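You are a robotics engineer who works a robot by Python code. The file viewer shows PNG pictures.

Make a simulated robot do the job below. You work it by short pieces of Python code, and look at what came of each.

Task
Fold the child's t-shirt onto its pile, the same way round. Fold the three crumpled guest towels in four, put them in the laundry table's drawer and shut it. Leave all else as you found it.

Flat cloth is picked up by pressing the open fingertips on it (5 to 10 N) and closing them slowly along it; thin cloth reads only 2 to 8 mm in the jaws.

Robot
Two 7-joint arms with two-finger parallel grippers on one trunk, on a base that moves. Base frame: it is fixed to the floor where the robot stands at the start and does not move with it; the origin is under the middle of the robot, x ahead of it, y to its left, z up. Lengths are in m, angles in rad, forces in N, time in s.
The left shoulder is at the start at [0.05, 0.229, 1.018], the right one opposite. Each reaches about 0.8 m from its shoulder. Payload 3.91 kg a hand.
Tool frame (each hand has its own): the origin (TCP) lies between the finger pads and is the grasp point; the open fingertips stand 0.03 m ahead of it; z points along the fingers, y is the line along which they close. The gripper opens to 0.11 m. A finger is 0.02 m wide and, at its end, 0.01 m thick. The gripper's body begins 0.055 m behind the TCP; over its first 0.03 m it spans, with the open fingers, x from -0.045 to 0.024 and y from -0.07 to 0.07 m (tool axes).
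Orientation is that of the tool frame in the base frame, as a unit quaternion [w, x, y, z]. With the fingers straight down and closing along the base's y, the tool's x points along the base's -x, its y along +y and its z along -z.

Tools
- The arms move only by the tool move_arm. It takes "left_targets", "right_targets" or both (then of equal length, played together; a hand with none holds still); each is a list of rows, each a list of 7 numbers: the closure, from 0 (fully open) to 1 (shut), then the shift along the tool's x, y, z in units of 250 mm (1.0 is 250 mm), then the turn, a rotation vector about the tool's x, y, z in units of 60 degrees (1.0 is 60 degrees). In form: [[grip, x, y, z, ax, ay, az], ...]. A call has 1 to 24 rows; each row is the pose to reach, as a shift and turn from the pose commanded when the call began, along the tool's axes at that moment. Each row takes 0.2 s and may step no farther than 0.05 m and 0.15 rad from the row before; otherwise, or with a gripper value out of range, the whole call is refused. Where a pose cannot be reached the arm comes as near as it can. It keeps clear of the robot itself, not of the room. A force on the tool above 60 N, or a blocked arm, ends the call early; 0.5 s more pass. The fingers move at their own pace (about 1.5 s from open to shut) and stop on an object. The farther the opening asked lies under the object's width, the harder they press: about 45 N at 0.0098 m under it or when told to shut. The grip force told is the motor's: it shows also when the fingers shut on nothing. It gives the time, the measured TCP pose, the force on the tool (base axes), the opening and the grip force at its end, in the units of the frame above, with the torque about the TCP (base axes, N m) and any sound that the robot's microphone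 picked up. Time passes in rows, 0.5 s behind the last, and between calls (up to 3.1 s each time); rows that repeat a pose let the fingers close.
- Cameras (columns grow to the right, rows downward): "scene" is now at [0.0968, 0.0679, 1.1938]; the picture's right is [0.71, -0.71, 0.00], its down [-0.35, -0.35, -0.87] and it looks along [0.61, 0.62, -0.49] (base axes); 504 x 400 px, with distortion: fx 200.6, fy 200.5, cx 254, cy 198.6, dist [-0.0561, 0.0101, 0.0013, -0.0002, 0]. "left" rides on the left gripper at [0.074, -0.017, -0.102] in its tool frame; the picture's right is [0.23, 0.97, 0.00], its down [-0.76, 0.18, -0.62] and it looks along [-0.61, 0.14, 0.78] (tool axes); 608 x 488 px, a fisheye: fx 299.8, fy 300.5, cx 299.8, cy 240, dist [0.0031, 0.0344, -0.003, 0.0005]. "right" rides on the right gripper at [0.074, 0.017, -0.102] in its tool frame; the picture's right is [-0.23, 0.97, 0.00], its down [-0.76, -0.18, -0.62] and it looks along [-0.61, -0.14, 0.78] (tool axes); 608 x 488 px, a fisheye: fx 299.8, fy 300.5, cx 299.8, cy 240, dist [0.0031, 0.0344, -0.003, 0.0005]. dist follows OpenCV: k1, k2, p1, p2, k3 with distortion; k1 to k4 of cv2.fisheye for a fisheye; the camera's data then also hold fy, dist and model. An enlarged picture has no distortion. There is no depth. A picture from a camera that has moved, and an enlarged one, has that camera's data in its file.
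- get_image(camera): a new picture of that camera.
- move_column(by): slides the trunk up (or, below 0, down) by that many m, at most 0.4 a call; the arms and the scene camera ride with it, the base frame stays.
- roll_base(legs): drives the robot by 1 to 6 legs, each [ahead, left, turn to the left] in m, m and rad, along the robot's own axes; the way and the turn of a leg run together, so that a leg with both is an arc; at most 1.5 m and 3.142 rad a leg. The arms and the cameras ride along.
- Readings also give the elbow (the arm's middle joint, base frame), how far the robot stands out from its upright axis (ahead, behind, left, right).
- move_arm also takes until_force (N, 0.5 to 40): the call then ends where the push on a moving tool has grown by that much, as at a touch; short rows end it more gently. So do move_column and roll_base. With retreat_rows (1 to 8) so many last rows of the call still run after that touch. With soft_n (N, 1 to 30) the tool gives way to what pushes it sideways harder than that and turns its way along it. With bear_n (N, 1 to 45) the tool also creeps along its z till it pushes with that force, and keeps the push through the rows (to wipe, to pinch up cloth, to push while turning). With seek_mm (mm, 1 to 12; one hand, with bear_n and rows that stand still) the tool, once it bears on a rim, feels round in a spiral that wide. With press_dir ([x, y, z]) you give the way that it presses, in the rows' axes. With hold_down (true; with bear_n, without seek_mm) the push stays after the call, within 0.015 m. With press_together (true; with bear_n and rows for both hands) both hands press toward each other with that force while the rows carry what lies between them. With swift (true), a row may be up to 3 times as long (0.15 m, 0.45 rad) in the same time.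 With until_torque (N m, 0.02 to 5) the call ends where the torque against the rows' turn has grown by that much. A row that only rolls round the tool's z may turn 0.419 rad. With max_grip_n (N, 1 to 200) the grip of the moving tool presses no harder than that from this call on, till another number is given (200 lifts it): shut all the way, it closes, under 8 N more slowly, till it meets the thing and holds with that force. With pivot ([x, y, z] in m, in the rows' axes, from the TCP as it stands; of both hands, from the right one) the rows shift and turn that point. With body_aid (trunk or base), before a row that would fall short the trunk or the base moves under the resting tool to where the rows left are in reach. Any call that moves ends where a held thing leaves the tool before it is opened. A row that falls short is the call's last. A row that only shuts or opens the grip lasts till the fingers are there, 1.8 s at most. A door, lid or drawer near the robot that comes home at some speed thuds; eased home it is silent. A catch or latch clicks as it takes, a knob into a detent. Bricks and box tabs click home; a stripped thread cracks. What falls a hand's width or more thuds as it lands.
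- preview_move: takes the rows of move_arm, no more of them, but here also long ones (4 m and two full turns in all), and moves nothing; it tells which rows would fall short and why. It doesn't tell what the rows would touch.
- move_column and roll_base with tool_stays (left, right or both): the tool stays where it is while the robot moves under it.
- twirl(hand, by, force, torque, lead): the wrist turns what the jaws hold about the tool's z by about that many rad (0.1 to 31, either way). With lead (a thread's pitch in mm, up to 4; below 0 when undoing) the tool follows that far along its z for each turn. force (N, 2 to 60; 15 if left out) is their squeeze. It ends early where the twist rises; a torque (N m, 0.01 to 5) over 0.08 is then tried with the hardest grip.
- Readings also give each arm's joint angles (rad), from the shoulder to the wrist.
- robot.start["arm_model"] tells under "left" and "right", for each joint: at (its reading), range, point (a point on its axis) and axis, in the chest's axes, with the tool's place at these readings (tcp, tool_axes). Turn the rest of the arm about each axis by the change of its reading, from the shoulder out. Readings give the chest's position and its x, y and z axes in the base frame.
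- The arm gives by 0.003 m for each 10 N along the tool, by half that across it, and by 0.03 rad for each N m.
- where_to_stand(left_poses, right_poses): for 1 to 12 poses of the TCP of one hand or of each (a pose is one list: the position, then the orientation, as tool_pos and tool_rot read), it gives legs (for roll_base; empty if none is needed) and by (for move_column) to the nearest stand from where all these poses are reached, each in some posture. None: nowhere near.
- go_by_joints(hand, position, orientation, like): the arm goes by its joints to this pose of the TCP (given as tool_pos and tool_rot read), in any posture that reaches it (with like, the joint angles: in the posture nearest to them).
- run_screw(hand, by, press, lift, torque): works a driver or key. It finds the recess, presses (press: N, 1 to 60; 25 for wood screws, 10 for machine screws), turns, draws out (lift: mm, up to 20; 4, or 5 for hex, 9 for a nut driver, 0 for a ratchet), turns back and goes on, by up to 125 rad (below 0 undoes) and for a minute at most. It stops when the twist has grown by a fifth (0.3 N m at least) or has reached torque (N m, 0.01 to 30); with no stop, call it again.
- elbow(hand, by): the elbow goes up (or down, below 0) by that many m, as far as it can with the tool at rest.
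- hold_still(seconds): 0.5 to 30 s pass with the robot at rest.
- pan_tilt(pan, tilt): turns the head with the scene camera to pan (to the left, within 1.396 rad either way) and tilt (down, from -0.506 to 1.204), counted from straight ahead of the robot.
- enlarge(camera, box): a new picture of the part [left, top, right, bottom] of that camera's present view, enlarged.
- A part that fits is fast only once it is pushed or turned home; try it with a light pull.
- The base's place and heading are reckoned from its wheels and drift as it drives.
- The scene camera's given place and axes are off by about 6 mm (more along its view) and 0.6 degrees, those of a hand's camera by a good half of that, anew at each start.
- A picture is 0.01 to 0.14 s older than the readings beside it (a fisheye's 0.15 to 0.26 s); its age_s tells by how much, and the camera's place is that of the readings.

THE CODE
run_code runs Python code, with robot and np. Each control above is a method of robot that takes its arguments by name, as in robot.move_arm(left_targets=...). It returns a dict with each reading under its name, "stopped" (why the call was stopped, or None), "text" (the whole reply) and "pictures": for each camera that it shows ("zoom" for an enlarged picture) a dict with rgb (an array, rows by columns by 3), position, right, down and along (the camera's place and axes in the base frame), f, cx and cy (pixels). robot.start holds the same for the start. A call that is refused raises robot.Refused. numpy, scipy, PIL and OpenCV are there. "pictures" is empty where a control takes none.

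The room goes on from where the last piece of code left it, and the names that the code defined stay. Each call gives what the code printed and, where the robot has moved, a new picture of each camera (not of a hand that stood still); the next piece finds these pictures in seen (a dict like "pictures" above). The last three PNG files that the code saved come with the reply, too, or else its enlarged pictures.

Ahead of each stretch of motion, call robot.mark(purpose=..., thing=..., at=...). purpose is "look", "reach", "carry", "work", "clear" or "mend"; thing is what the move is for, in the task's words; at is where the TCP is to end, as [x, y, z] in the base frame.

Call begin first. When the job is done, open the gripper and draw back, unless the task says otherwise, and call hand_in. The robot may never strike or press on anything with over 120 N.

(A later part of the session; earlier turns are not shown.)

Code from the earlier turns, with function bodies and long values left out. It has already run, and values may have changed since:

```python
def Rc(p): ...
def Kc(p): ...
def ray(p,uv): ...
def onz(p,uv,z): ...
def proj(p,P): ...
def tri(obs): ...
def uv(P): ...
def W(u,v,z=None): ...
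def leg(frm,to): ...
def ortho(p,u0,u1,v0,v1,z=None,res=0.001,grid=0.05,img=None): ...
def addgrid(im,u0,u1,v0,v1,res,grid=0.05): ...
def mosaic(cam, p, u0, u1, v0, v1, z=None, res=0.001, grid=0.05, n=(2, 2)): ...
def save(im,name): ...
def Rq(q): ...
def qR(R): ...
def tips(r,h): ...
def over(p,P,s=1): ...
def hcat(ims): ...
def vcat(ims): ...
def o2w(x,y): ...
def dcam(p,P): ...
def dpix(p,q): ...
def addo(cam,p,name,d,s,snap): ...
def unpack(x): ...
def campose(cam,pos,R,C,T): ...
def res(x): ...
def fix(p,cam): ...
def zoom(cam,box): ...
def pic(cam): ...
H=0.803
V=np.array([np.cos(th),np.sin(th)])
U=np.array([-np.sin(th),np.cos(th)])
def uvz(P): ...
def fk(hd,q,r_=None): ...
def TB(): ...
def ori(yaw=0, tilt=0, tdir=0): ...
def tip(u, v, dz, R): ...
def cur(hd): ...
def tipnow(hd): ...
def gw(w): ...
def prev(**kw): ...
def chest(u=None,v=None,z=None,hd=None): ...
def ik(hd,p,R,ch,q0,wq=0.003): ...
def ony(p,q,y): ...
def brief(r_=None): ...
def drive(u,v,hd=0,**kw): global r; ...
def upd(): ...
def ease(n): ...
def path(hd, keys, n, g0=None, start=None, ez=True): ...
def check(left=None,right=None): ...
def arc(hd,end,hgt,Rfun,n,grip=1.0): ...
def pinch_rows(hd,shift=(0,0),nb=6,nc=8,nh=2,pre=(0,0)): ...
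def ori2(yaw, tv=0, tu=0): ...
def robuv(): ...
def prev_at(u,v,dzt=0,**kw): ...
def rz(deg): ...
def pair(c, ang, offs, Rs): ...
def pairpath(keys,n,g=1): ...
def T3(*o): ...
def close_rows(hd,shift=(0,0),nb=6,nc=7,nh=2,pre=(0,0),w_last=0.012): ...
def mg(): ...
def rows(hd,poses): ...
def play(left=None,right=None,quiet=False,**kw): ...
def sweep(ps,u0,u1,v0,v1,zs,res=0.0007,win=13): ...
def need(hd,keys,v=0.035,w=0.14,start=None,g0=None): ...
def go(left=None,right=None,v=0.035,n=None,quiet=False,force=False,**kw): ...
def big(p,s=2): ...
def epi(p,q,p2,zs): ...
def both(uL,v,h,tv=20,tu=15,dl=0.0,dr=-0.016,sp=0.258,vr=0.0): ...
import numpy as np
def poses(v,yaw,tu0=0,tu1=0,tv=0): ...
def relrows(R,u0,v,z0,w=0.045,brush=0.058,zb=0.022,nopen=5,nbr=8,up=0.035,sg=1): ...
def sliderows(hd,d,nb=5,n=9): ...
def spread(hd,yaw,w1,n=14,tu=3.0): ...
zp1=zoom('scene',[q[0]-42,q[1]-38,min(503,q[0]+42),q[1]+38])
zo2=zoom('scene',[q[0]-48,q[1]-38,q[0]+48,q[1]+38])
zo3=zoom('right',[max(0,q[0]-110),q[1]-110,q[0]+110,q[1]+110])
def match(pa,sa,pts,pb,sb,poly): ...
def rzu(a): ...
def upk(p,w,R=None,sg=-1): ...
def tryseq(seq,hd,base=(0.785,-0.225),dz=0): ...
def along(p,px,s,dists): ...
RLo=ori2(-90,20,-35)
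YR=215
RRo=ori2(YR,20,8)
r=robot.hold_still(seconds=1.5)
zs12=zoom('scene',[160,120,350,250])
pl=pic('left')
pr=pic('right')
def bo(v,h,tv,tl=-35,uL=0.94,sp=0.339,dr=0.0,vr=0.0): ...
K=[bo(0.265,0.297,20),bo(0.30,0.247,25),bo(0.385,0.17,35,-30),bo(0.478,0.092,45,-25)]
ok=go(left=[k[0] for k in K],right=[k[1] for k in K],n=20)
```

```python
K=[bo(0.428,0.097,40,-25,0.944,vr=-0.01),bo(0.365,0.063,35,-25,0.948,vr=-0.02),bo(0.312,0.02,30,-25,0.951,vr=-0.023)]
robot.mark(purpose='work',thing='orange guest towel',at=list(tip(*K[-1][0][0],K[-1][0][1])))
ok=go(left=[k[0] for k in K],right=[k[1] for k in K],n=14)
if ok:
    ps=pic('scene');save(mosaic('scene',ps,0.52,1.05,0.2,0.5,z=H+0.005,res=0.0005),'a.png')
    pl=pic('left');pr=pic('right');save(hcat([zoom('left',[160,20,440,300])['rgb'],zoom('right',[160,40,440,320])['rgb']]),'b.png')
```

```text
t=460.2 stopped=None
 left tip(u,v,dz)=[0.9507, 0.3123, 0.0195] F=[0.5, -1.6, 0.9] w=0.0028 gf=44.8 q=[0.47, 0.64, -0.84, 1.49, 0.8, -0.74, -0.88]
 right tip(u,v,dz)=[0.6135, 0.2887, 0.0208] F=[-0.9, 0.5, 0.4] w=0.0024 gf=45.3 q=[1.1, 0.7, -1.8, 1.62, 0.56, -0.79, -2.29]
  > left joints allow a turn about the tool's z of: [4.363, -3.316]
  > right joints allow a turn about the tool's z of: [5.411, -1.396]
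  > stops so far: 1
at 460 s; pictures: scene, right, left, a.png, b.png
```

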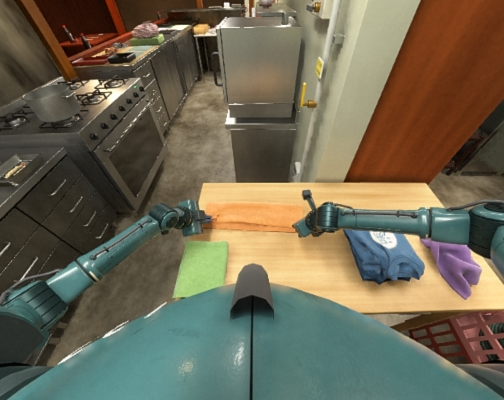

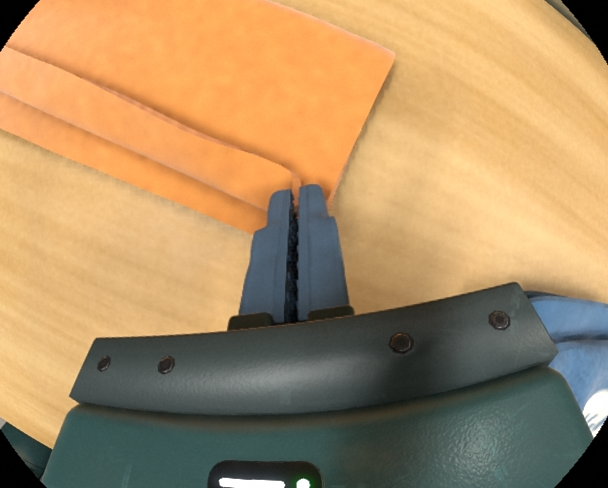

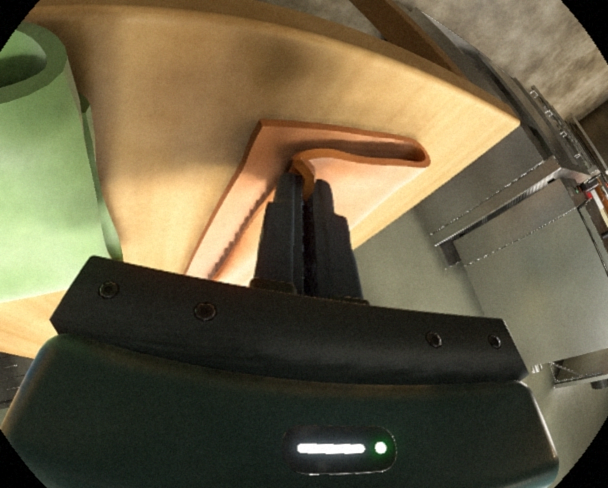

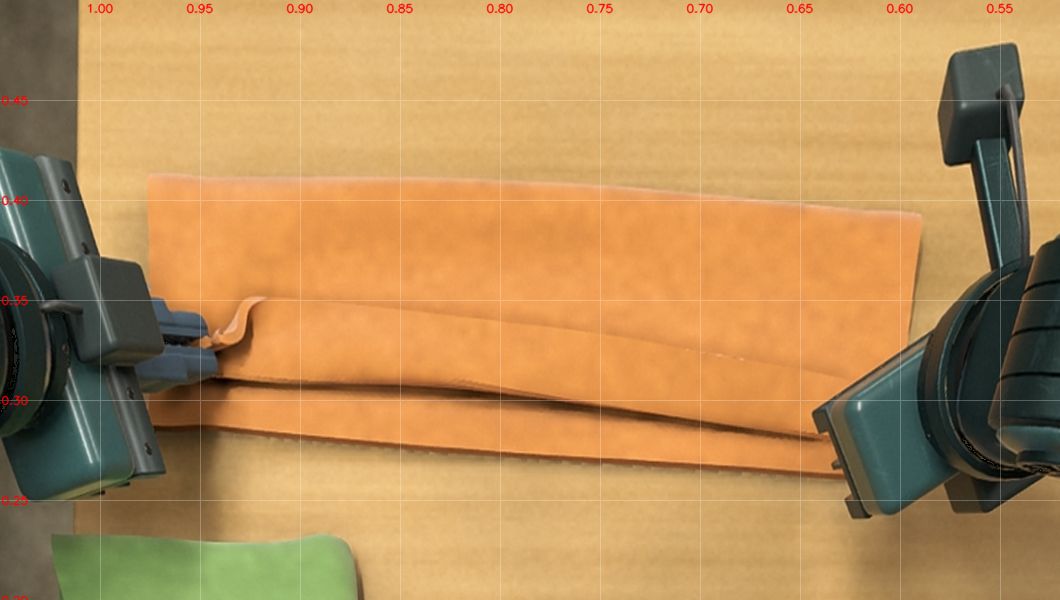

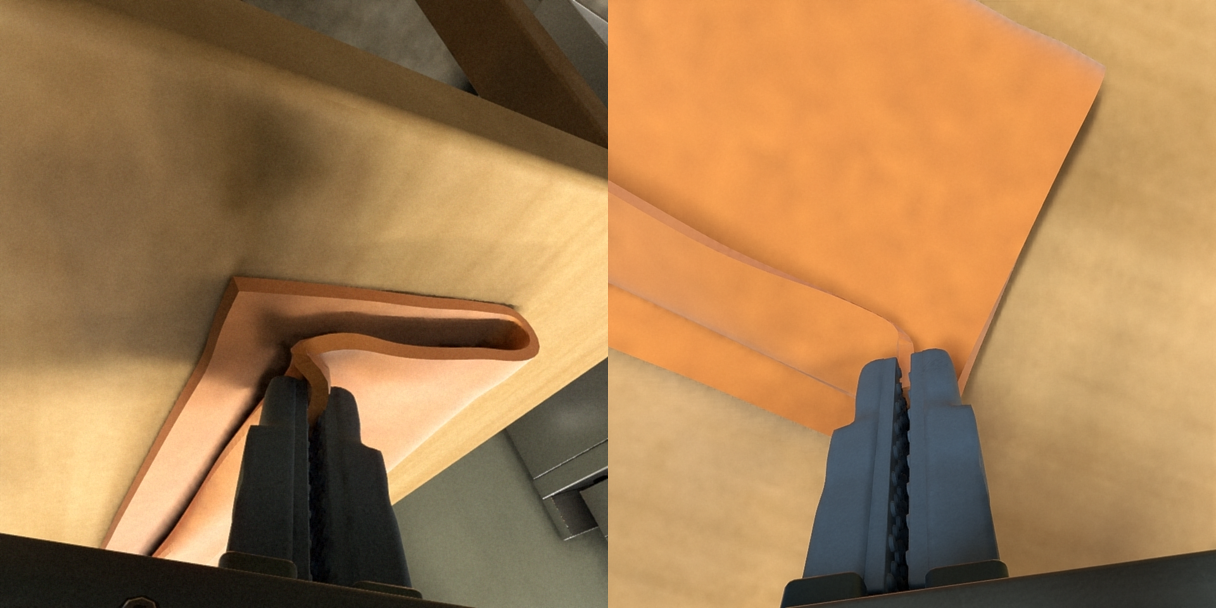

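```python
zL=zoom('left',[160,20,440,300]);zR=zoom('right',[160,40,440,320])
def onu(p,px,u0,s=1):
    P1=uvz(p['position'])[0];P2=uvz(p['position']+ray(p,np.array([px])/s)[0])[0];t=(u0-P1[0])/(P2[0]-P1[0]);x=P1+t*(P2-P1);x[2]-=H;return np.round(x,4)
for px in [(234,278),(510,306),(538,345),(515,360),(420,358),(330,340),(298,348),(320,390)]: print(px,onu(zL,px,0.977))
print(uvz(onz(zL,np.array([(234,278)]),H)))
for px,z in [((495,68),0.008),((222,432),0.003),((0,352),0.003),((0,285),0.012),((0,182),0.02),((240,395),0.012),((285,325),0.02)]: print(px,np.round(uvz(onz(zR,np.array([px]),H+z))[0][:2],4))
```

```text
(234, 278) [ 0.977   0.2876 -0.003 ]
(510, 306) [0.977  0.3907 0.0017]
(538, 345) [0.977  0.3932 0.0184]
(515, 360) [0.977  0.3761 0.024 ]
(420, 358) [0.977  0.3351 0.0219]
(330, 340) [0.977  0.3074 0.0155]
(298, 348) [0.977  0.297  0.0178]
(320, 390) [0.977  0.2981 0.0298]
[[0.9798 0.2856 0.803 ]]
(495, 68) [0.5886 0.3941]
(222, 432) [0.6308 0.2679]
(0, 352) [0.7015 0.2699]
(0, 285) [0.7017 0.289 ]
(0, 182) [0.7041 0.3143]
(240, 395) [0.6286 0.2814]
(285, 325) [0.6224 0.3042]
at 460 s; pictures: 813_zoom.png, 814_zoom.png
```

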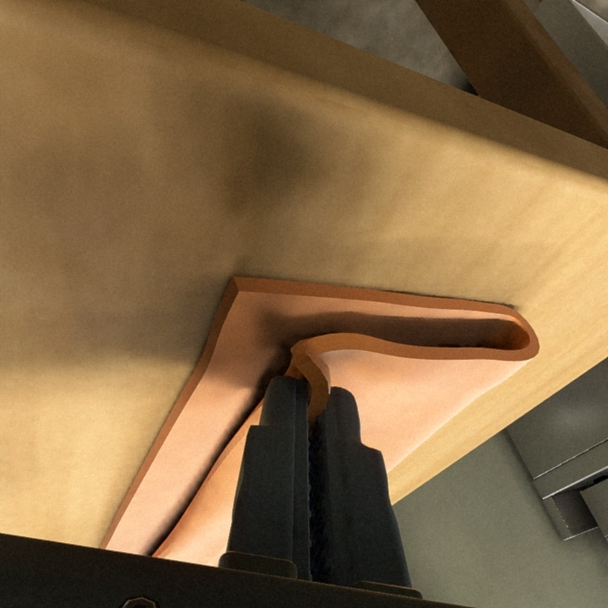

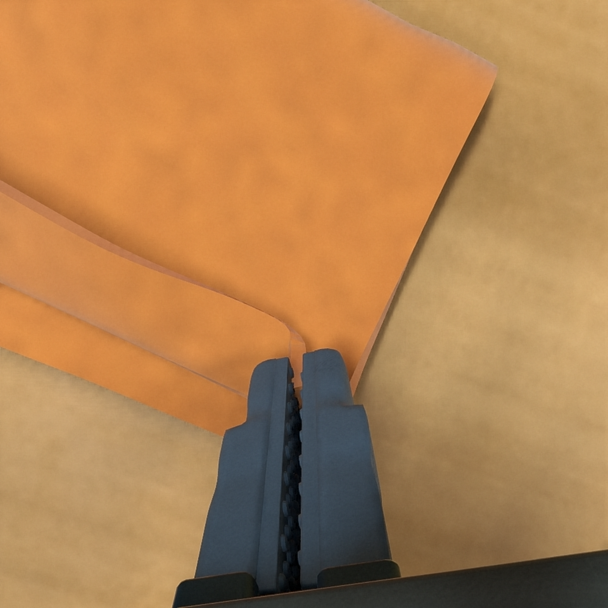

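```python
robot.mark(purpose='mend',thing='orange guest towel',at=list(tip(0.95,0.355,0.08,ori2(-90,70,-25))))
K=[bo(0.33,0.055,45,-25,0.950,sp=0.337,vr=-0.021),bo(0.36,0.085,72,-25,0.949,sp=0.337,vr=-0.02)]
ok=go(left=[k[0] for k in K],right=[k[1] for k in K],n=9)
if ok:
    ps=pic('scene');zs12=zoom('scene',[180,170,330,260]);save(big(zs12,2.2),'a.png')
    pl=pic('left');pr=pic('right');save(hcat([zoom('left',[160,20,440,300])['rgb'],zoom('right',[120,40,440,360])['rgb']]),'b.png')
```

```text
t=462.5 stopped=None
 left tip(u,v,dz)=[0.9493, 0.3611, 0.0836] F=[0.5, -1.3, 0.1] w=0.0028 gf=44.6 q=[0.1, 0.23, -0.36, 1.52, -0.35, -0.32, -0.47]
 right tip(u,v,dz)=[0.6118, 0.3413, 0.0846] F=[-1.4, -0.7, -0.5] w=0.0024 gf=45.2 q=[0.82, 0.67, -1.63, 1.61, -0.57, -0.99, -1.69]
  > left joints allow a turn about the tool's z of: [4.363, -1.571]
  > right joints allow a turn about the tool's z of: [4.887, -1.92]
  > stops so far: 1
at 463 s; pictures: scene, right, left, a.png, b.png
```

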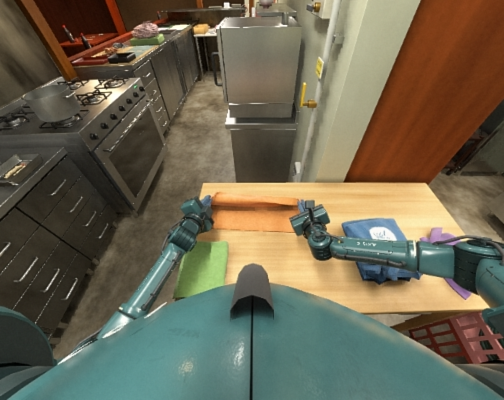

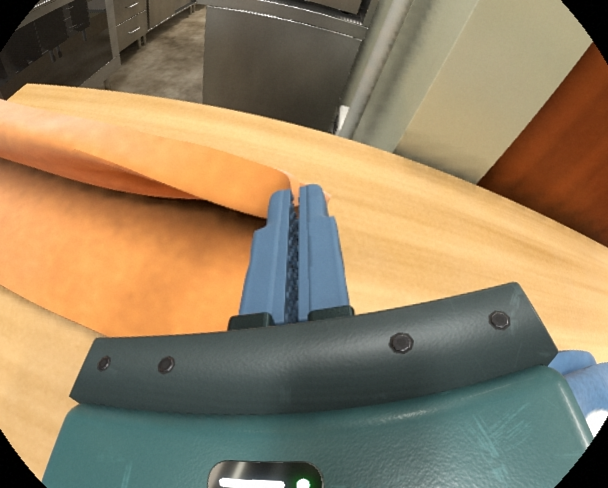

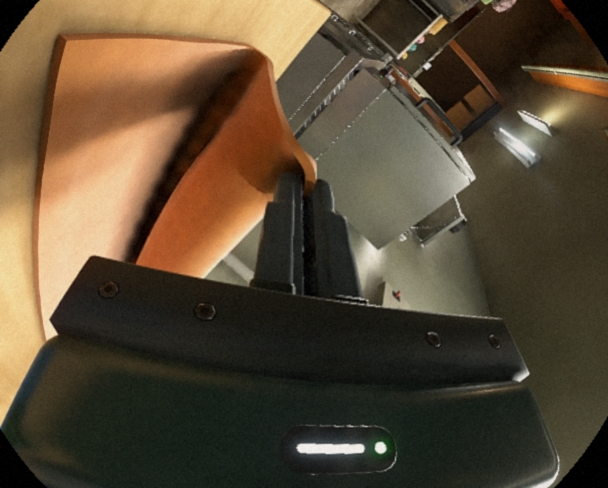

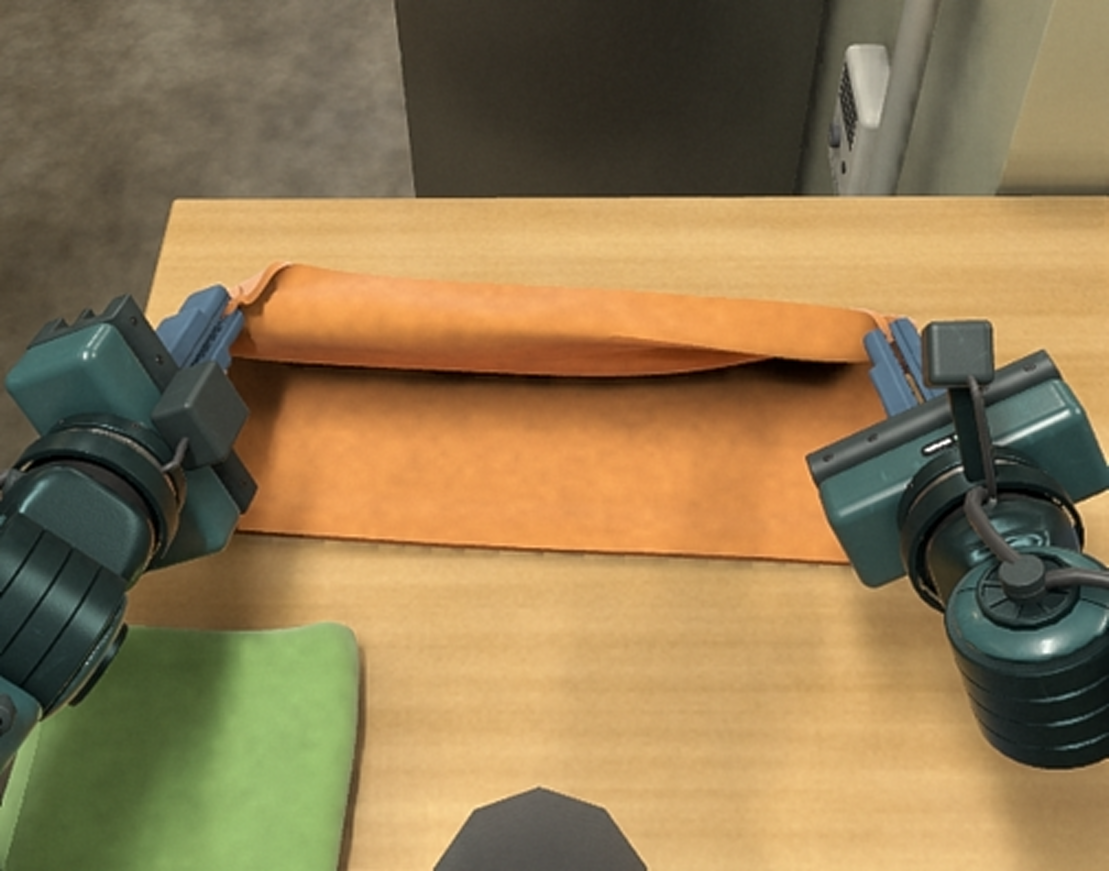

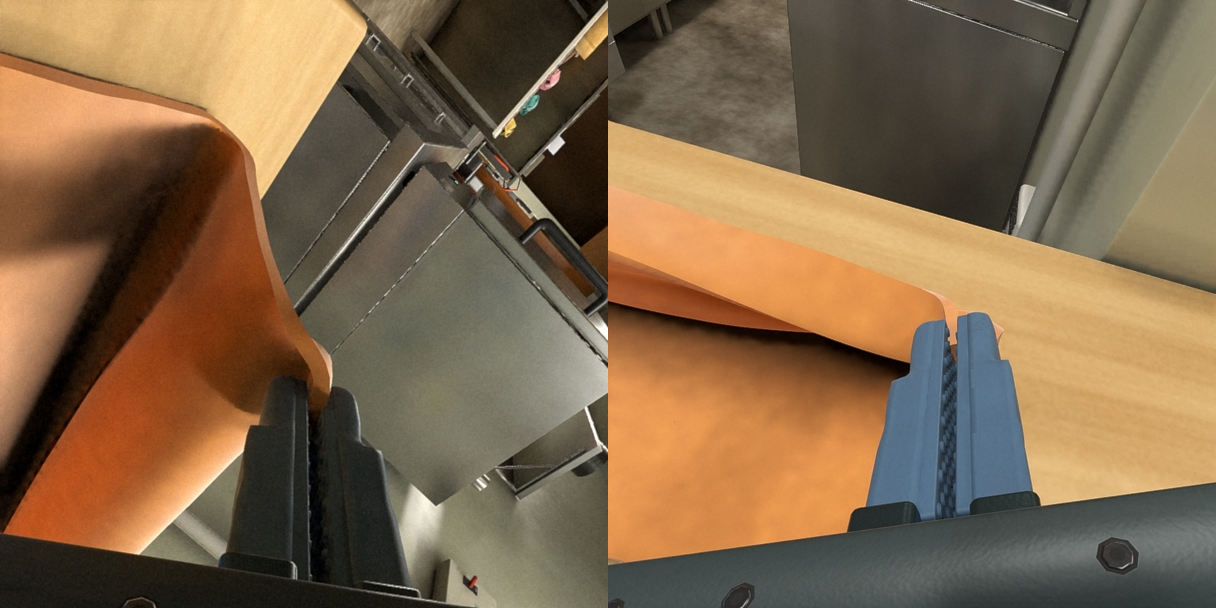

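```python
RL1=rzu(-55)@ori2(-90,72,-15);RL2=rzu(-62)@ori2(-90,68,-15)
RR1=ori2(265,66,8);RR2=ori2(262,50,8)
print(np.round(TB().T@RL2,2))
Lk=[((0.949,0.345,0.075),RL1,1),((0.950,0.318,0.04),RL2,1)]
Rk=[((0.612,0.325,0.075),RR1,1),((0.613,0.298,0.04),RR2,1)]
robot.mark(purpose='mend',thing='orange guest towel',at=list(tip(*Lk[-1][0],RL2)))
ok=go(left=Lk,right=Rk,n=12)
if ok:
    ps=pic('scene');zs12=zoom('scene',[180,170,330,260]);save(big(zs12,2.2),'a.png')
    pl=pic('left');pr=pic('right');save(hcat([zoom('left',[160,20,440,300])['rgb'],zoom('right',[120,40,440,360])['rgb']]),'b.png')
```

```text
[[ 0.85  0.39  0.35]
 [ 0.45 -0.22 -0.86]
 [-0.26  0.9  -0.36]]
t=466.2 stopped=None
 left tip(u,v,dz)=[0.9496, 0.3171, 0.0407] F=[0.0, -0.5, 0.3] w=0.0028 gf=44.7 q=[0.79, 0.67, -1.4, 0.9, -0.24, 0.83, -0.24]
 right tip(u,v,dz)=[0.6132, 0.2974, 0.04] F=[-0.9, -0.8, -0.2] w=0.0024 gf=45.2 q=[1.08, 0.7, -1.93, 1.7, -0.08, -0.9, -2.57]
  > left joints allow a turn about the tool's z of: [2.967, -3.665]
  > right joints allow a turn about the tool's z of: [5.061, -0.873]
  > stops so far: 1
at 467 s; pictures: scene, right, left, a.png, b.png
```

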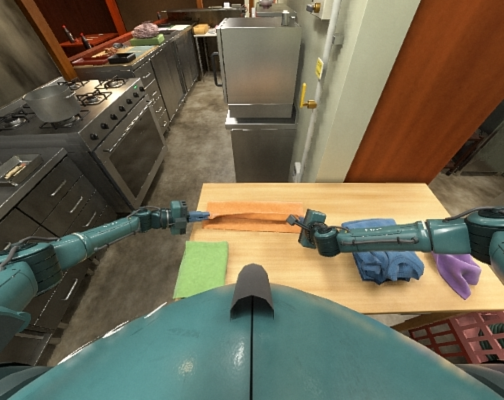

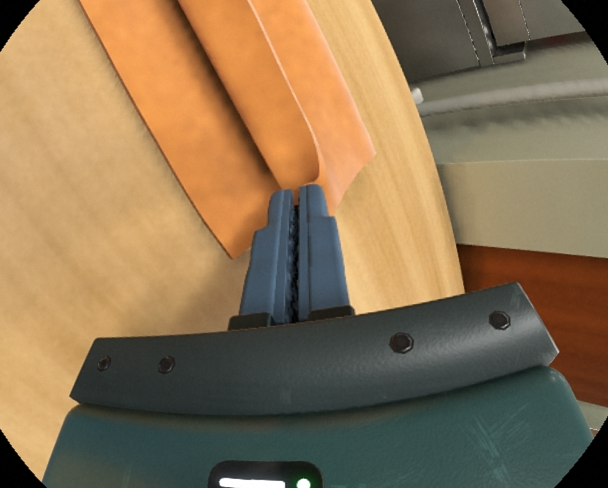

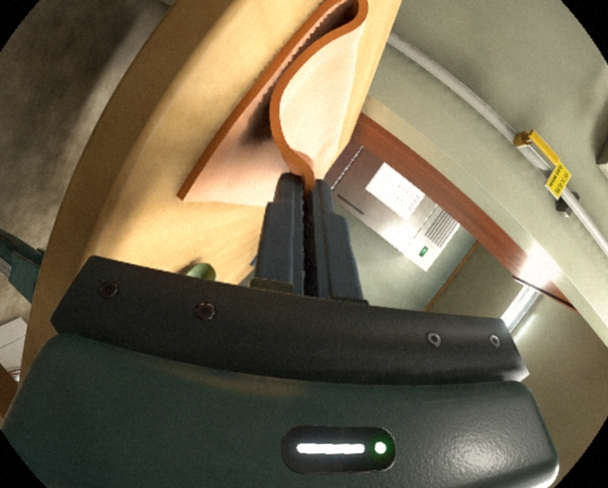

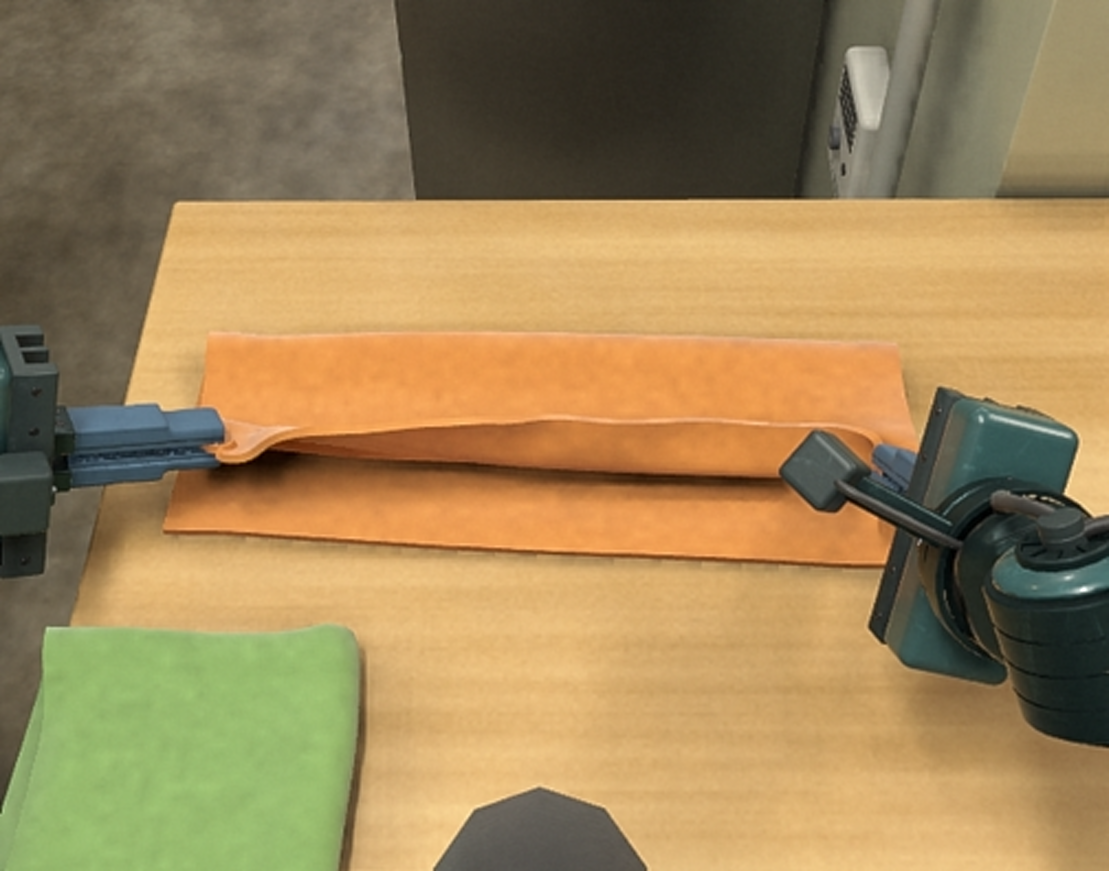

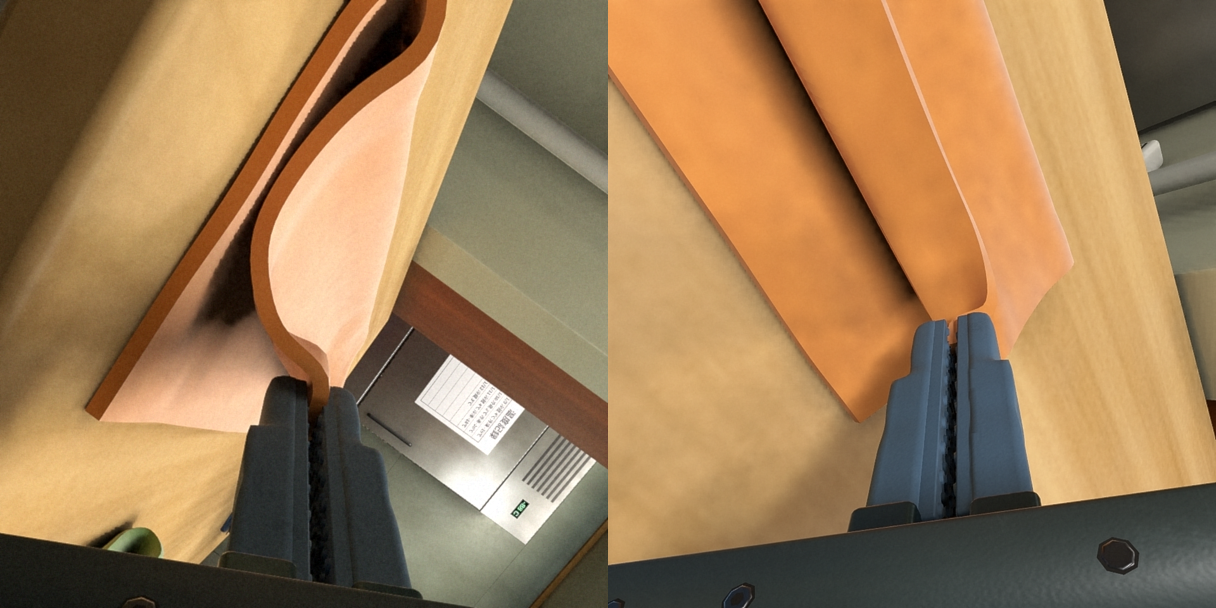

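```python
RL3=rzu(-66)@ori2(-90,60,-15);RR3=ori2(266,48,8)
Lk=[((0.951,0.303,0.033),RL2,1),((0.9525,0.298,0.022),RL3,1)]
Rk=[((0.612,0.284,0.034),RR2,1),((0.611,0.278,0.025),RR3,1)]
robot.mark(purpose='work',thing='orange guest towel',at=list(tip(*Lk[-1][0],RL3)))
ok=go(left=Lk,right=Rk,n=7)
if ok:
    ps=pic('scene');save(mosaic('scene',ps,0.52,1.05,0.2,0.5,z=H+0.007,res=0.0005),'a.png')
    pl=pic('left');pr=pic('right');save(hcat([zoom('left',[160,0,460,300])['rgb'],zoom('right',[120,0,440,320])['rgb']]),'b.png')
```

```text
t=468.7 stopped=None
 left tip(u,v,dz)=[0.9531, 0.2981, 0.0215] F=[-0.1, -1.6, 0.2] w=0.0028 gf=45.5 q=[0.87, 0.67, -1.52, 0.9, -0.36, 0.85, -0.14]
 right tip(u,v,dz)=[0.6114, 0.2784, 0.0249] F=[-1.6, 0.0, -0.6] w=0.0024 gf=44.6 q=[1.07, 0.7, -1.97, 1.72, -0.08, -0.91, -2.62]
  > left joints allow a turn about the tool's z of: [3.142, -3.491]
  > right joints allow a turn about the tool's z of: [5.236, -0.873]
  > stops so far: 1
at 469 s; pictures: scene, right, left, a.png, b.png
```

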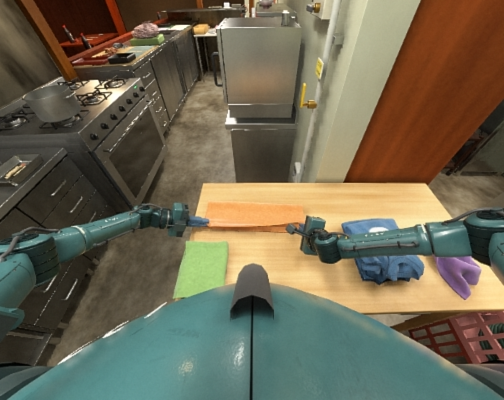

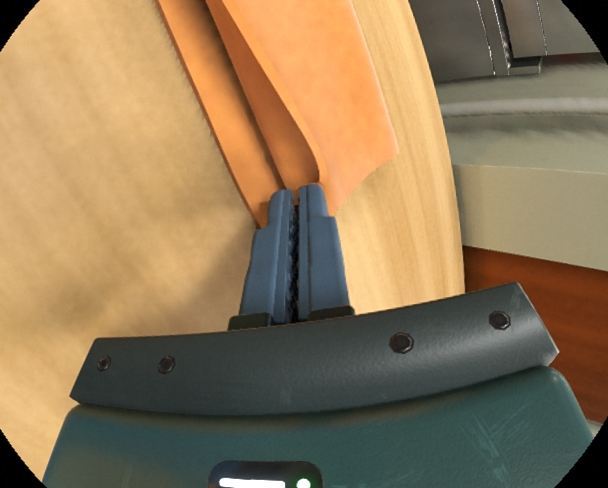

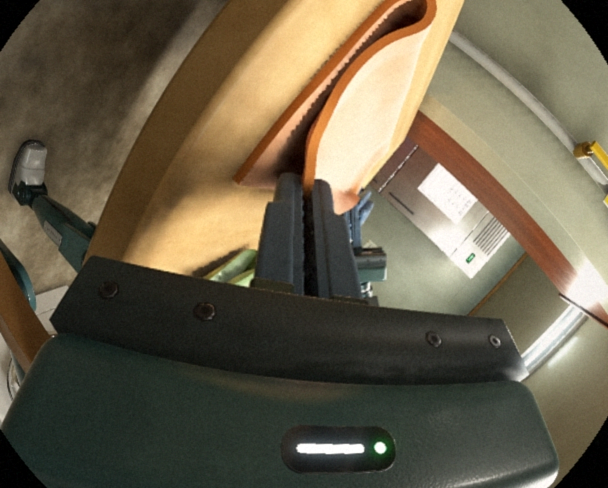

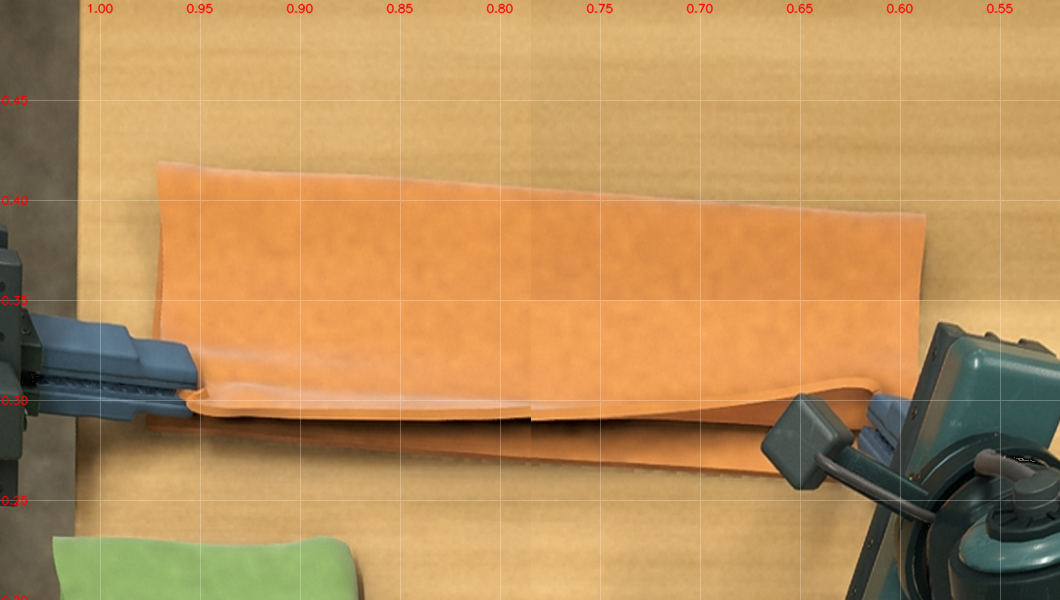

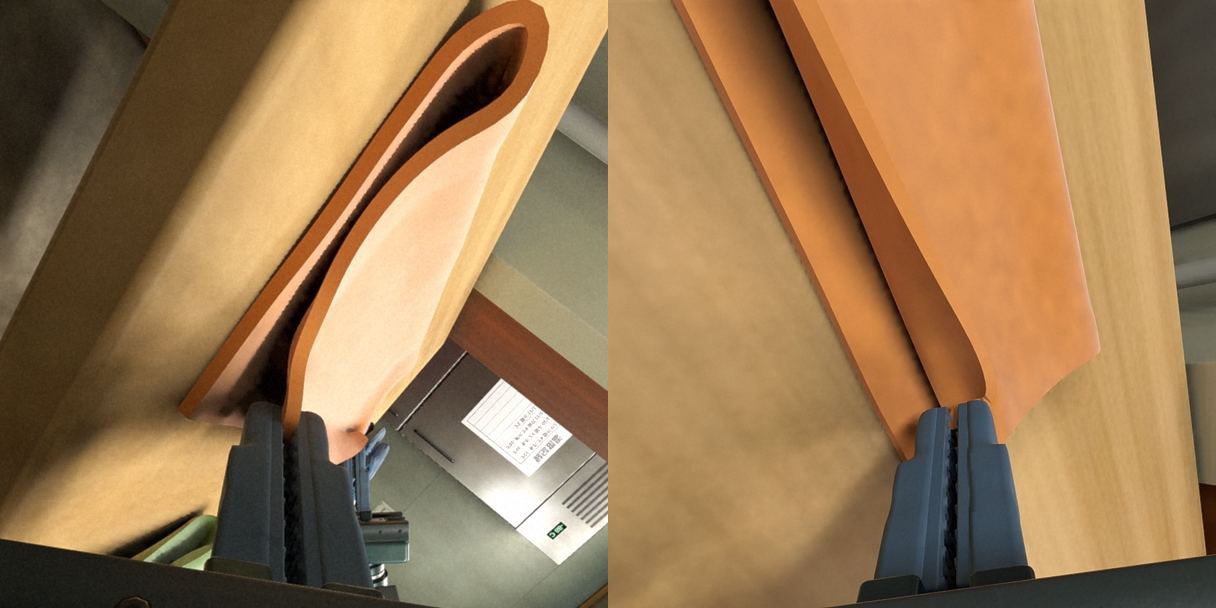

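```python
robot.mark(purpose='clear',thing='orange guest towel',at=list(tip(1.0,0.28,0.06,RL3)))
def tb(d): return np.array([d[:2]@U,d[:2]@V,d[2]])
def relz(hd,w=0.02,back=0.045,up=0.015,no=3,nb=6):
    t0=tipnow(hd);R=cur(hd)[1];y=tb(R[:,1]);y=y if y[2]>0 else -y;z=tb(R[:,2]);out=[]
    for i in range(no):
        f=(i+1)/no;out.append((tip(*(t0+y*w/2*f*0.7),R),R,1+(gw(w)-1)*f))
    out+=[out[-1]]*2;t1=t0+y*w/2*0.7
    for t in ease(nb): out.append((tip(*(t1-z*back*t+[0,0,up*t*t]),R),R,gw(w)))
    return out
A=relz('left');B=relz('right');check(A,B);play(A,B)
ps=pic('scene');save(mosaic('scene',ps,0.52,1.05,0.2,0.5,z=H+0.007,res=0.0005),'a.png')
pl=pic('left');pr=pic('right');save(hcat([zoom('left',[160,0,460,300])['rgb'],zoom('right',[120,0,440,320])['rgb']]),'b.png')
```

```text
every row is in reach
t=471.8 stopped=None
 left tip(u,v,dz)=[0.9882, 0.2913, 0.0648] F=[-0.1, -0.1, 0.1] w=0.0199 gf=0.1 q=[0.92, 0.83, -1.53, 1.06, -0.38, 0.86, -0.07]
 right tip(u,v,dz)=[0.6054, 0.2491, 0.0747] F=[-1.3, -0.9, -0.6] w=0.0199 gf=0.0 q=[1.14, 0.82, -1.98, 1.96, -0.04, -1.01, -2.68]
  > left joints allow a turn about the tool's z of: [3.142, -3.491]
  > right joints allow a turn about the tool's z of: [5.934, -0.698]
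  > stops so far: 1
at 472 s; pictures: scene, right, left, a.png, b.png
```

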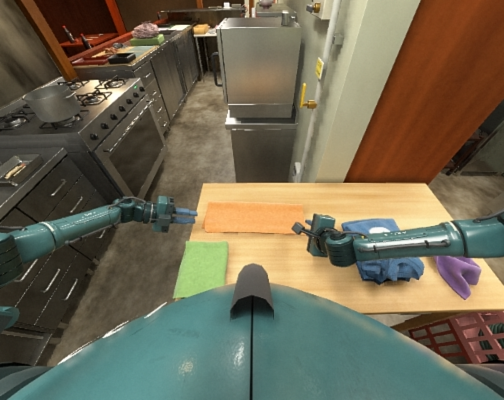

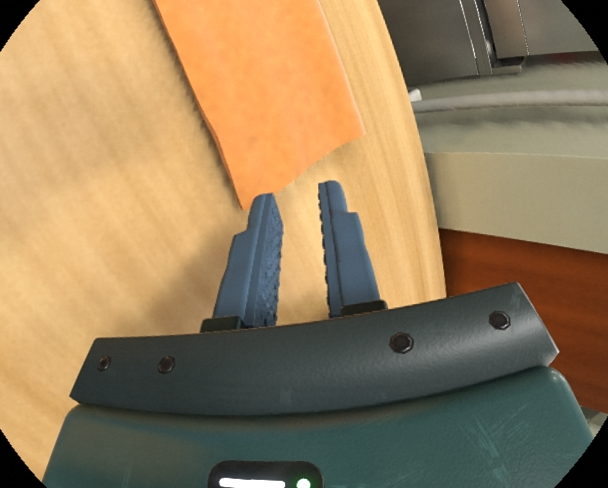

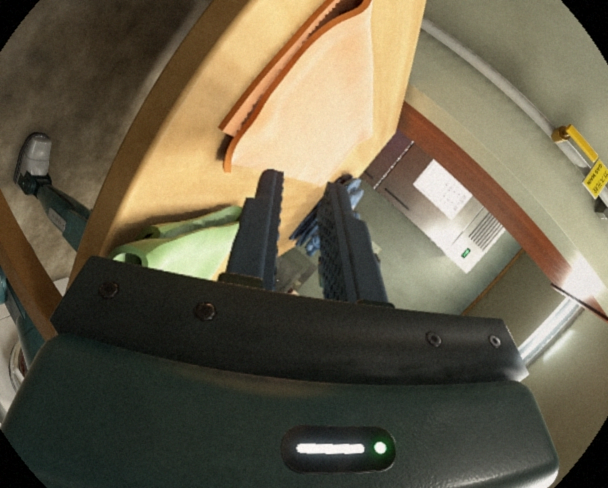

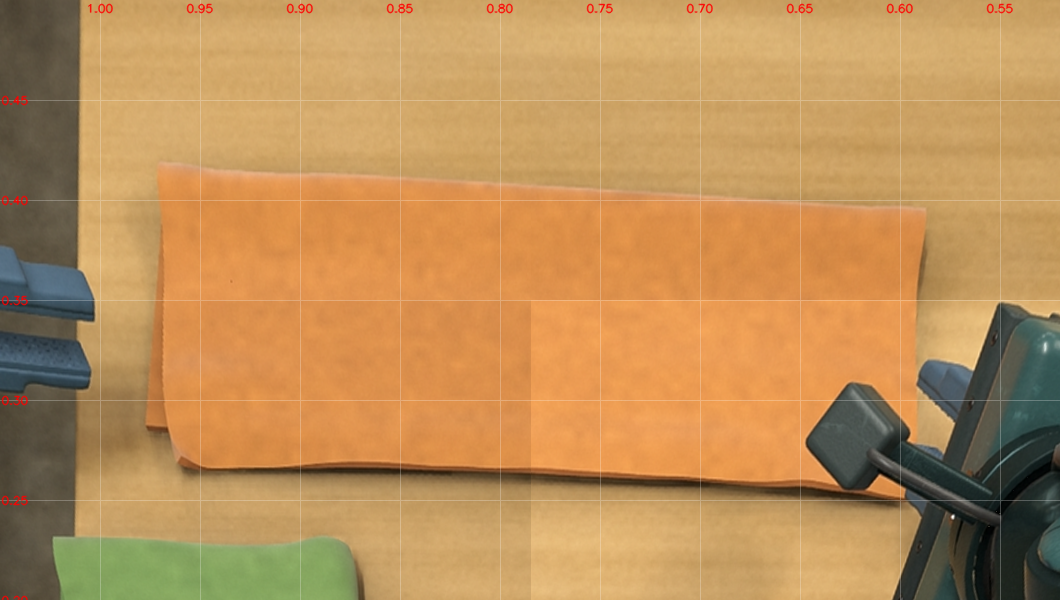

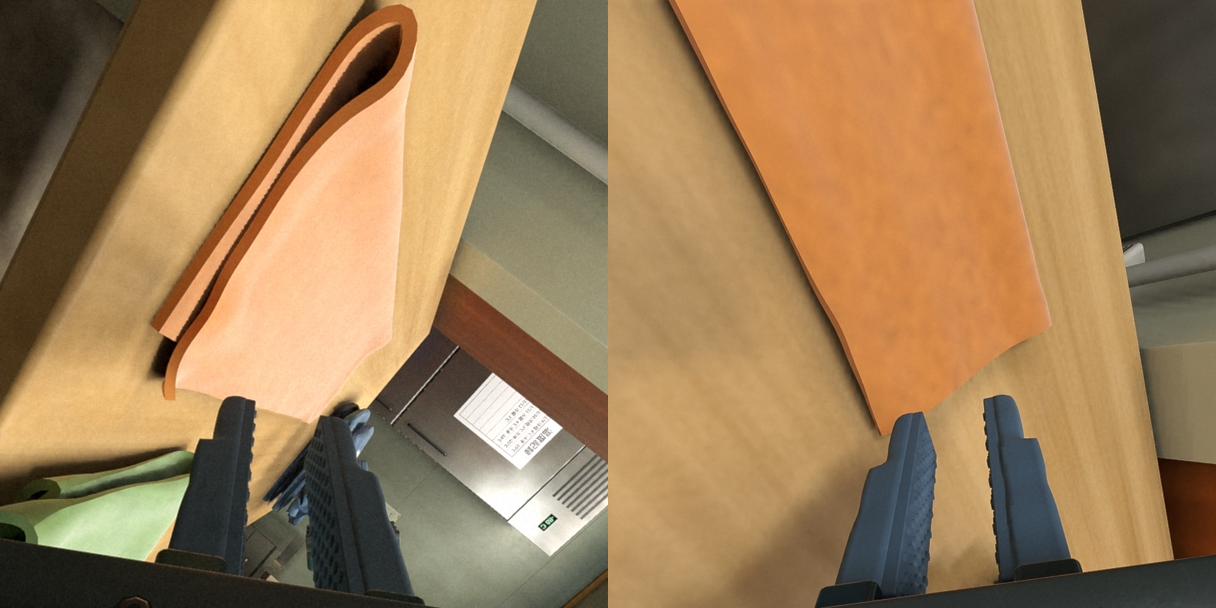

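```python
save(hcat([big(zp1,2)[100:700,200:900],big(zo2,2)[600:792,450:750].repeat(3,0).repeat(3,1)[:600]]),'a.png')
P2=T3((zp1,(1093-756,110),1.5),(zo2,(626,770),2))
T3((zp1,(1093-756,110),1.5),(zo3,(832,487),1.5))
T3((zo2,(626,770),2),(zo3,(832,487),1.5))
ps=pic('scene');q=proj(ps,[W(0.12,0.15,H+0.03)])[0];zp2=zoom('scene',[q[0]-45,q[1]-45,min(503,q[0]+45),q[1]+45]);save(big(zp2,2),'b.png')
```

```text
[0.0982 0.2563 0.0316] [0.0009 0.0009]
[0.0978 0.2574 0.0317] [0. 0.]
[0.0978 0.2574 0.03  ] [0.0008 0.0008]
at 472 s; pictures: a.png, b.png
```

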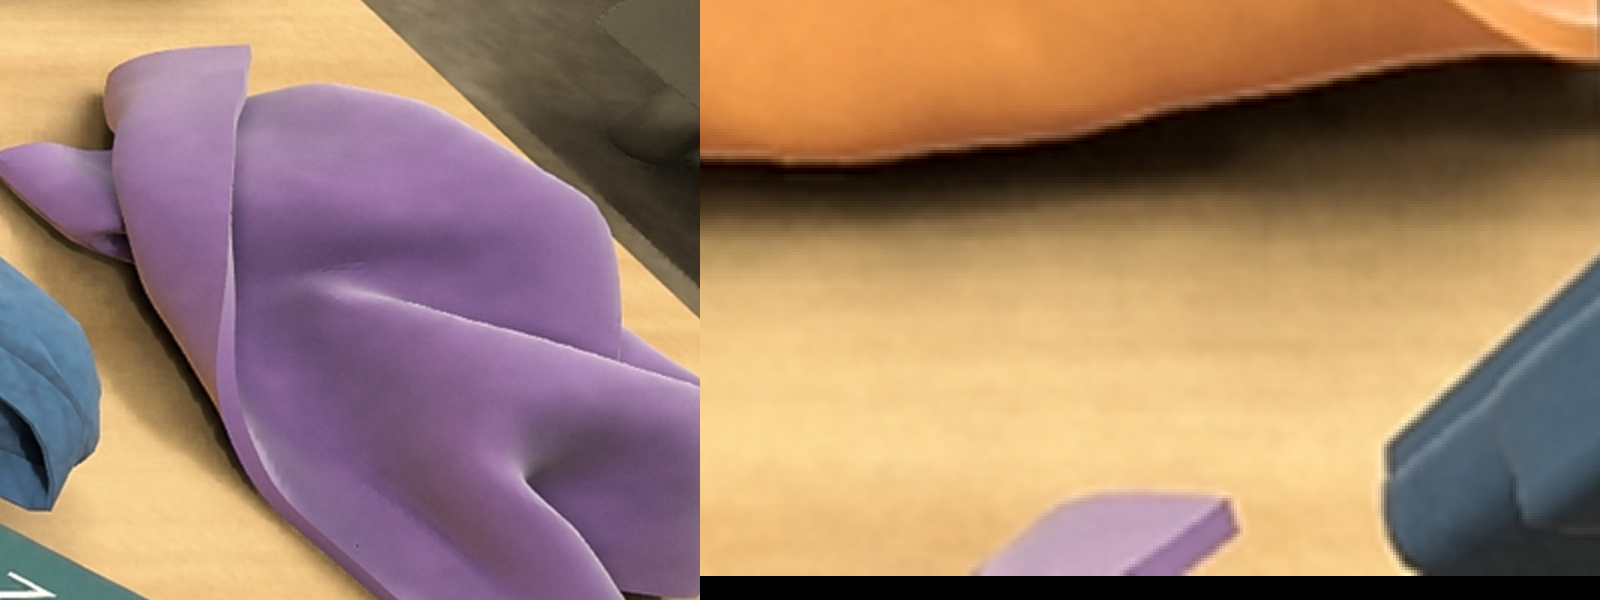

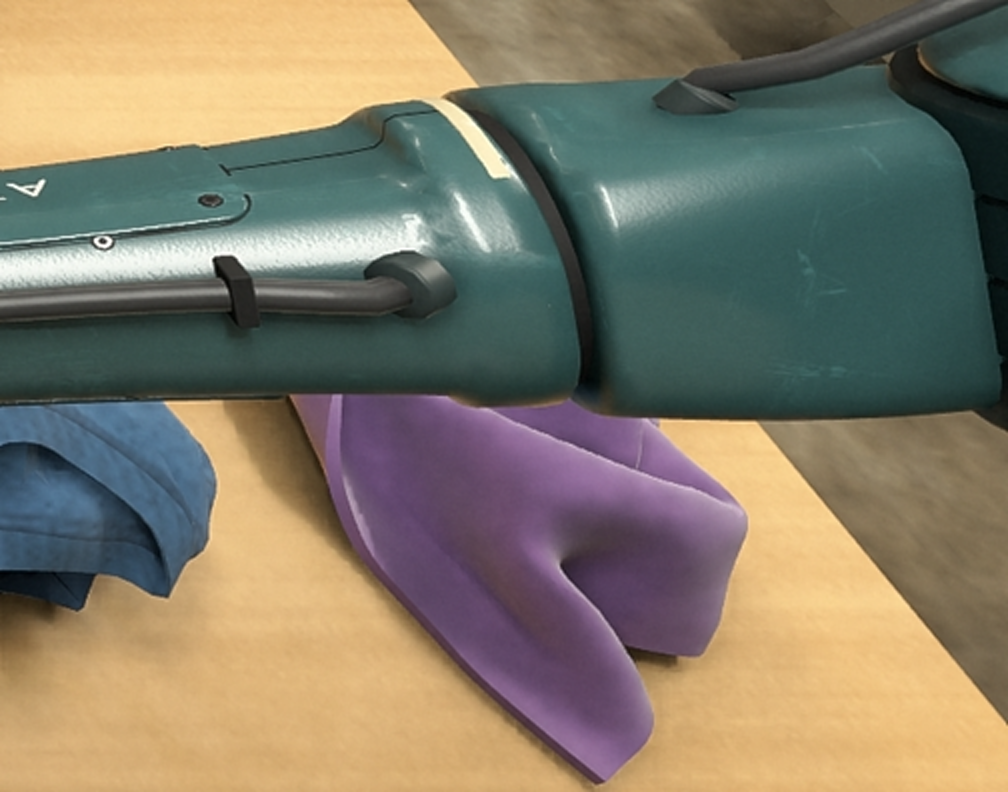

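```python
RP1=rzu(-40)@ori2(90,45,0);RP2=rzu(-8)@ori2(179.9,0,45)
bs=(0.27,-0.32);ru=robuv();du=bs[0]-ru[0];dv=bs[1]-ru[1]
Lk=[((0.97,0.26,0.15),ori2(-110,30,-30),gw(0.04)),((0.84,0.17,0.22),ori2(-30,25,-20),gw(0.05)),((0.19-du,0.0-dv,0.22),RP1,gw(0.06))]
Rk=[((0.59,0.26,0.15),ori2(235,35,15),gw(0.03)),((0.03-du,0.24-dv,0.23),RP2,gw(0.04))]
A=path('left',Lk,14);B=path('right',Rk,14)
for dzt in(-0.06,-0.1):
    A2=A+[(tip(k[0]-du,k[1]-dv,k[2]-dzt,RP1),RP1,0.5) for k in[(0.15,0.03,-0.018),(0.15,-0.01,-0.015),(0.15,-0.005,0.0)]]
    B2=B+[(tip(k[0]-du,k[1]-dv,k[2]-dzt,RP2),RP2,0.5) for k in[(0.03,0.24,0.23),(0.07,0.255,0.035),(0.12,0.26,0.03)]]
    print(dzt,robot.preview_move(left_targets=rows('left',A2),right_targets=rows('right',B2))['text'])
```

```text
-0.06 left hand would fall short: row 8, 9, 10, 11, 12, 13, 14, 15, 16, 17 (row 8: joint 5, 7 at its end (1 is at the shoulder); short by 0.016 m and 0.105 rad; another posture of the arm reaches the last pose; with body_aid the robot looks for a place from which the rows are in reach)
right hand would fall short: row 16 (row 16: joint 7 at its end (1 is at the shoulder); short by 0.011 m and 0.0 rad; another posture of the arm reaches the last pose; with body_aid the robot looks for a place from which the rows are in reach)
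-0.1 left hand would fall short: row 8, 9, 10, 11, 12, 13, 14 (row 8: joint 5, 7 at its end (1 is at the shoulder); short by 0.016 m and 0.105 rad; another posture of the arm reaches the last pose; with body_aid the robot looks for a place from which the rows are in reach)
at 472 s; pictures: scene
```

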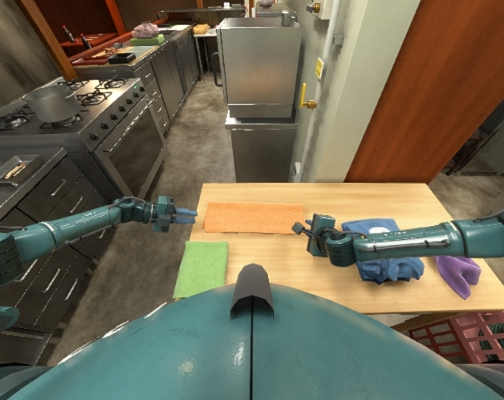

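```python
Lk=[((0.98,0.29,0.14),ori2(-90,62,-25),gw(0.04)),((0.88,0.22,0.21),ori2(-50,30,-18),gw(0.05)),((0.19-du,0.0-dv,0.22),RP1,gw(0.06))]
A=path('left',Lk,18);B=path('right',Rk,18)
for dzt in(-0.1,):
    A2=A+[(tip(k[0]-du,k[1]-dv,k[2]-dzt,RP1),RP1,0.5) for k in[(0.15,0.03,-0.018),(0.15,-0.01,-0.015),(0.15,-0.005,0.0)]]
    B2=B+[(tip(k[0]-du,k[1]-dv,k[2]-dzt,RP2),RP2,0.5) for k in[(0.03,0.24,0.23),(0.07,0.255,0.035),(0.12,0.26,0.03)]]
    print(dzt,robot.preview_move(left_targets=rows('left',A2),right_targets=rows('right',B2))['text'])
print(need('left',Lk,0.04))
```

```text
-0.1 every row is in reach
34
at 472 s; pictures: scene
```

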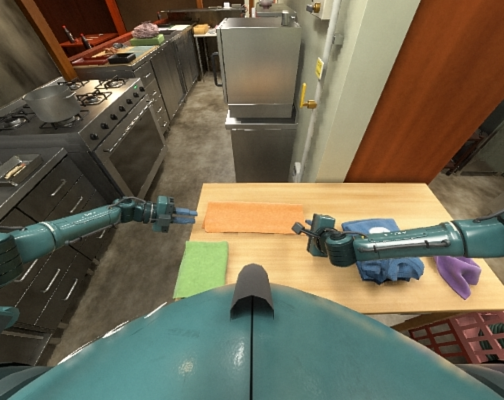

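```python
robot.mark(purpose='reach',thing='purple guest towel',at=list(tip(0.19,0.0,0.12,RP1)))
ok=go(left=Lk,right=Rk,v=0.045)
if ok:
    drive(*bs)
    r=robot.move_column(by=-0.10);brief()
    ps=pic('scene');pl=pic('left');pr=pic('right')
    q=proj(pl,[W(0.14,0.04,H)])[0];print(q);zl=zoom('left',[max(0,q[0]-110),max(0,q[1]-110),q[0]+110,q[1]+110]);save(big(zl,1.4),'a.png')
    q=proj(pr,[W(0.10,0.25,H+0.03)])[0];print(q);zr=zoom('right',[max(0,q[0]-90),max(0,q[1]-90),q[0]+90,q[1]+90]);save(big(zr,1.4),'b.png')
```

```text
t=479.9 stopped=None
 left tip(u,v,dz)=[0.6966, 0.0912, 0.2199] F=[-0.2, -0.2, 0.2] w=0.0609 gf=0.1 q=[0.22, 0.05, -1.04, 2.32, -0.07, -1.66, 1.95]
 right tip(u,v,dz)=[0.536, 0.3301, 0.229] F=[0.7, -2.4, -0.7] w=0.0409 gf=0.0 q=[1.36, 0.91, -1.53, 1.19, 2.28, -1.16, -2.95]
  > left joints allow a turn about the tool's z of: [5.934, 0.0]
  > right joints allow a turn about the tool's z of: [6.109, 0.0]
  > stops so far: 1
robot [[ 0.2695 -0.3261]] 0.001633916184610451 None
t=486.7 stopped=None
 left tip(u,v,dz)=[0.1885, -0.0005, 0.1205] F=[-0.3, -0.3, 0.3] w=0.0609 gf=0.0 q=[0.22, 0.05, -1.04, 2.32, -0.07, -1.66, 1.95]
 right tip(u,v,dz)=[0.0285, 0.239, 0.13] F=[0.3, -2.8, -0.4] w=0.0409 gf=0.1 q=[1.37, 0.91, -1.53, 1.2, 2.28, -1.16, -2.95]
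  > stops so far: 1
[348.5063 119.5975]
[322.4108 124.2547]
at 487 s; pictures: scene, right, left, a.png, b.png
```

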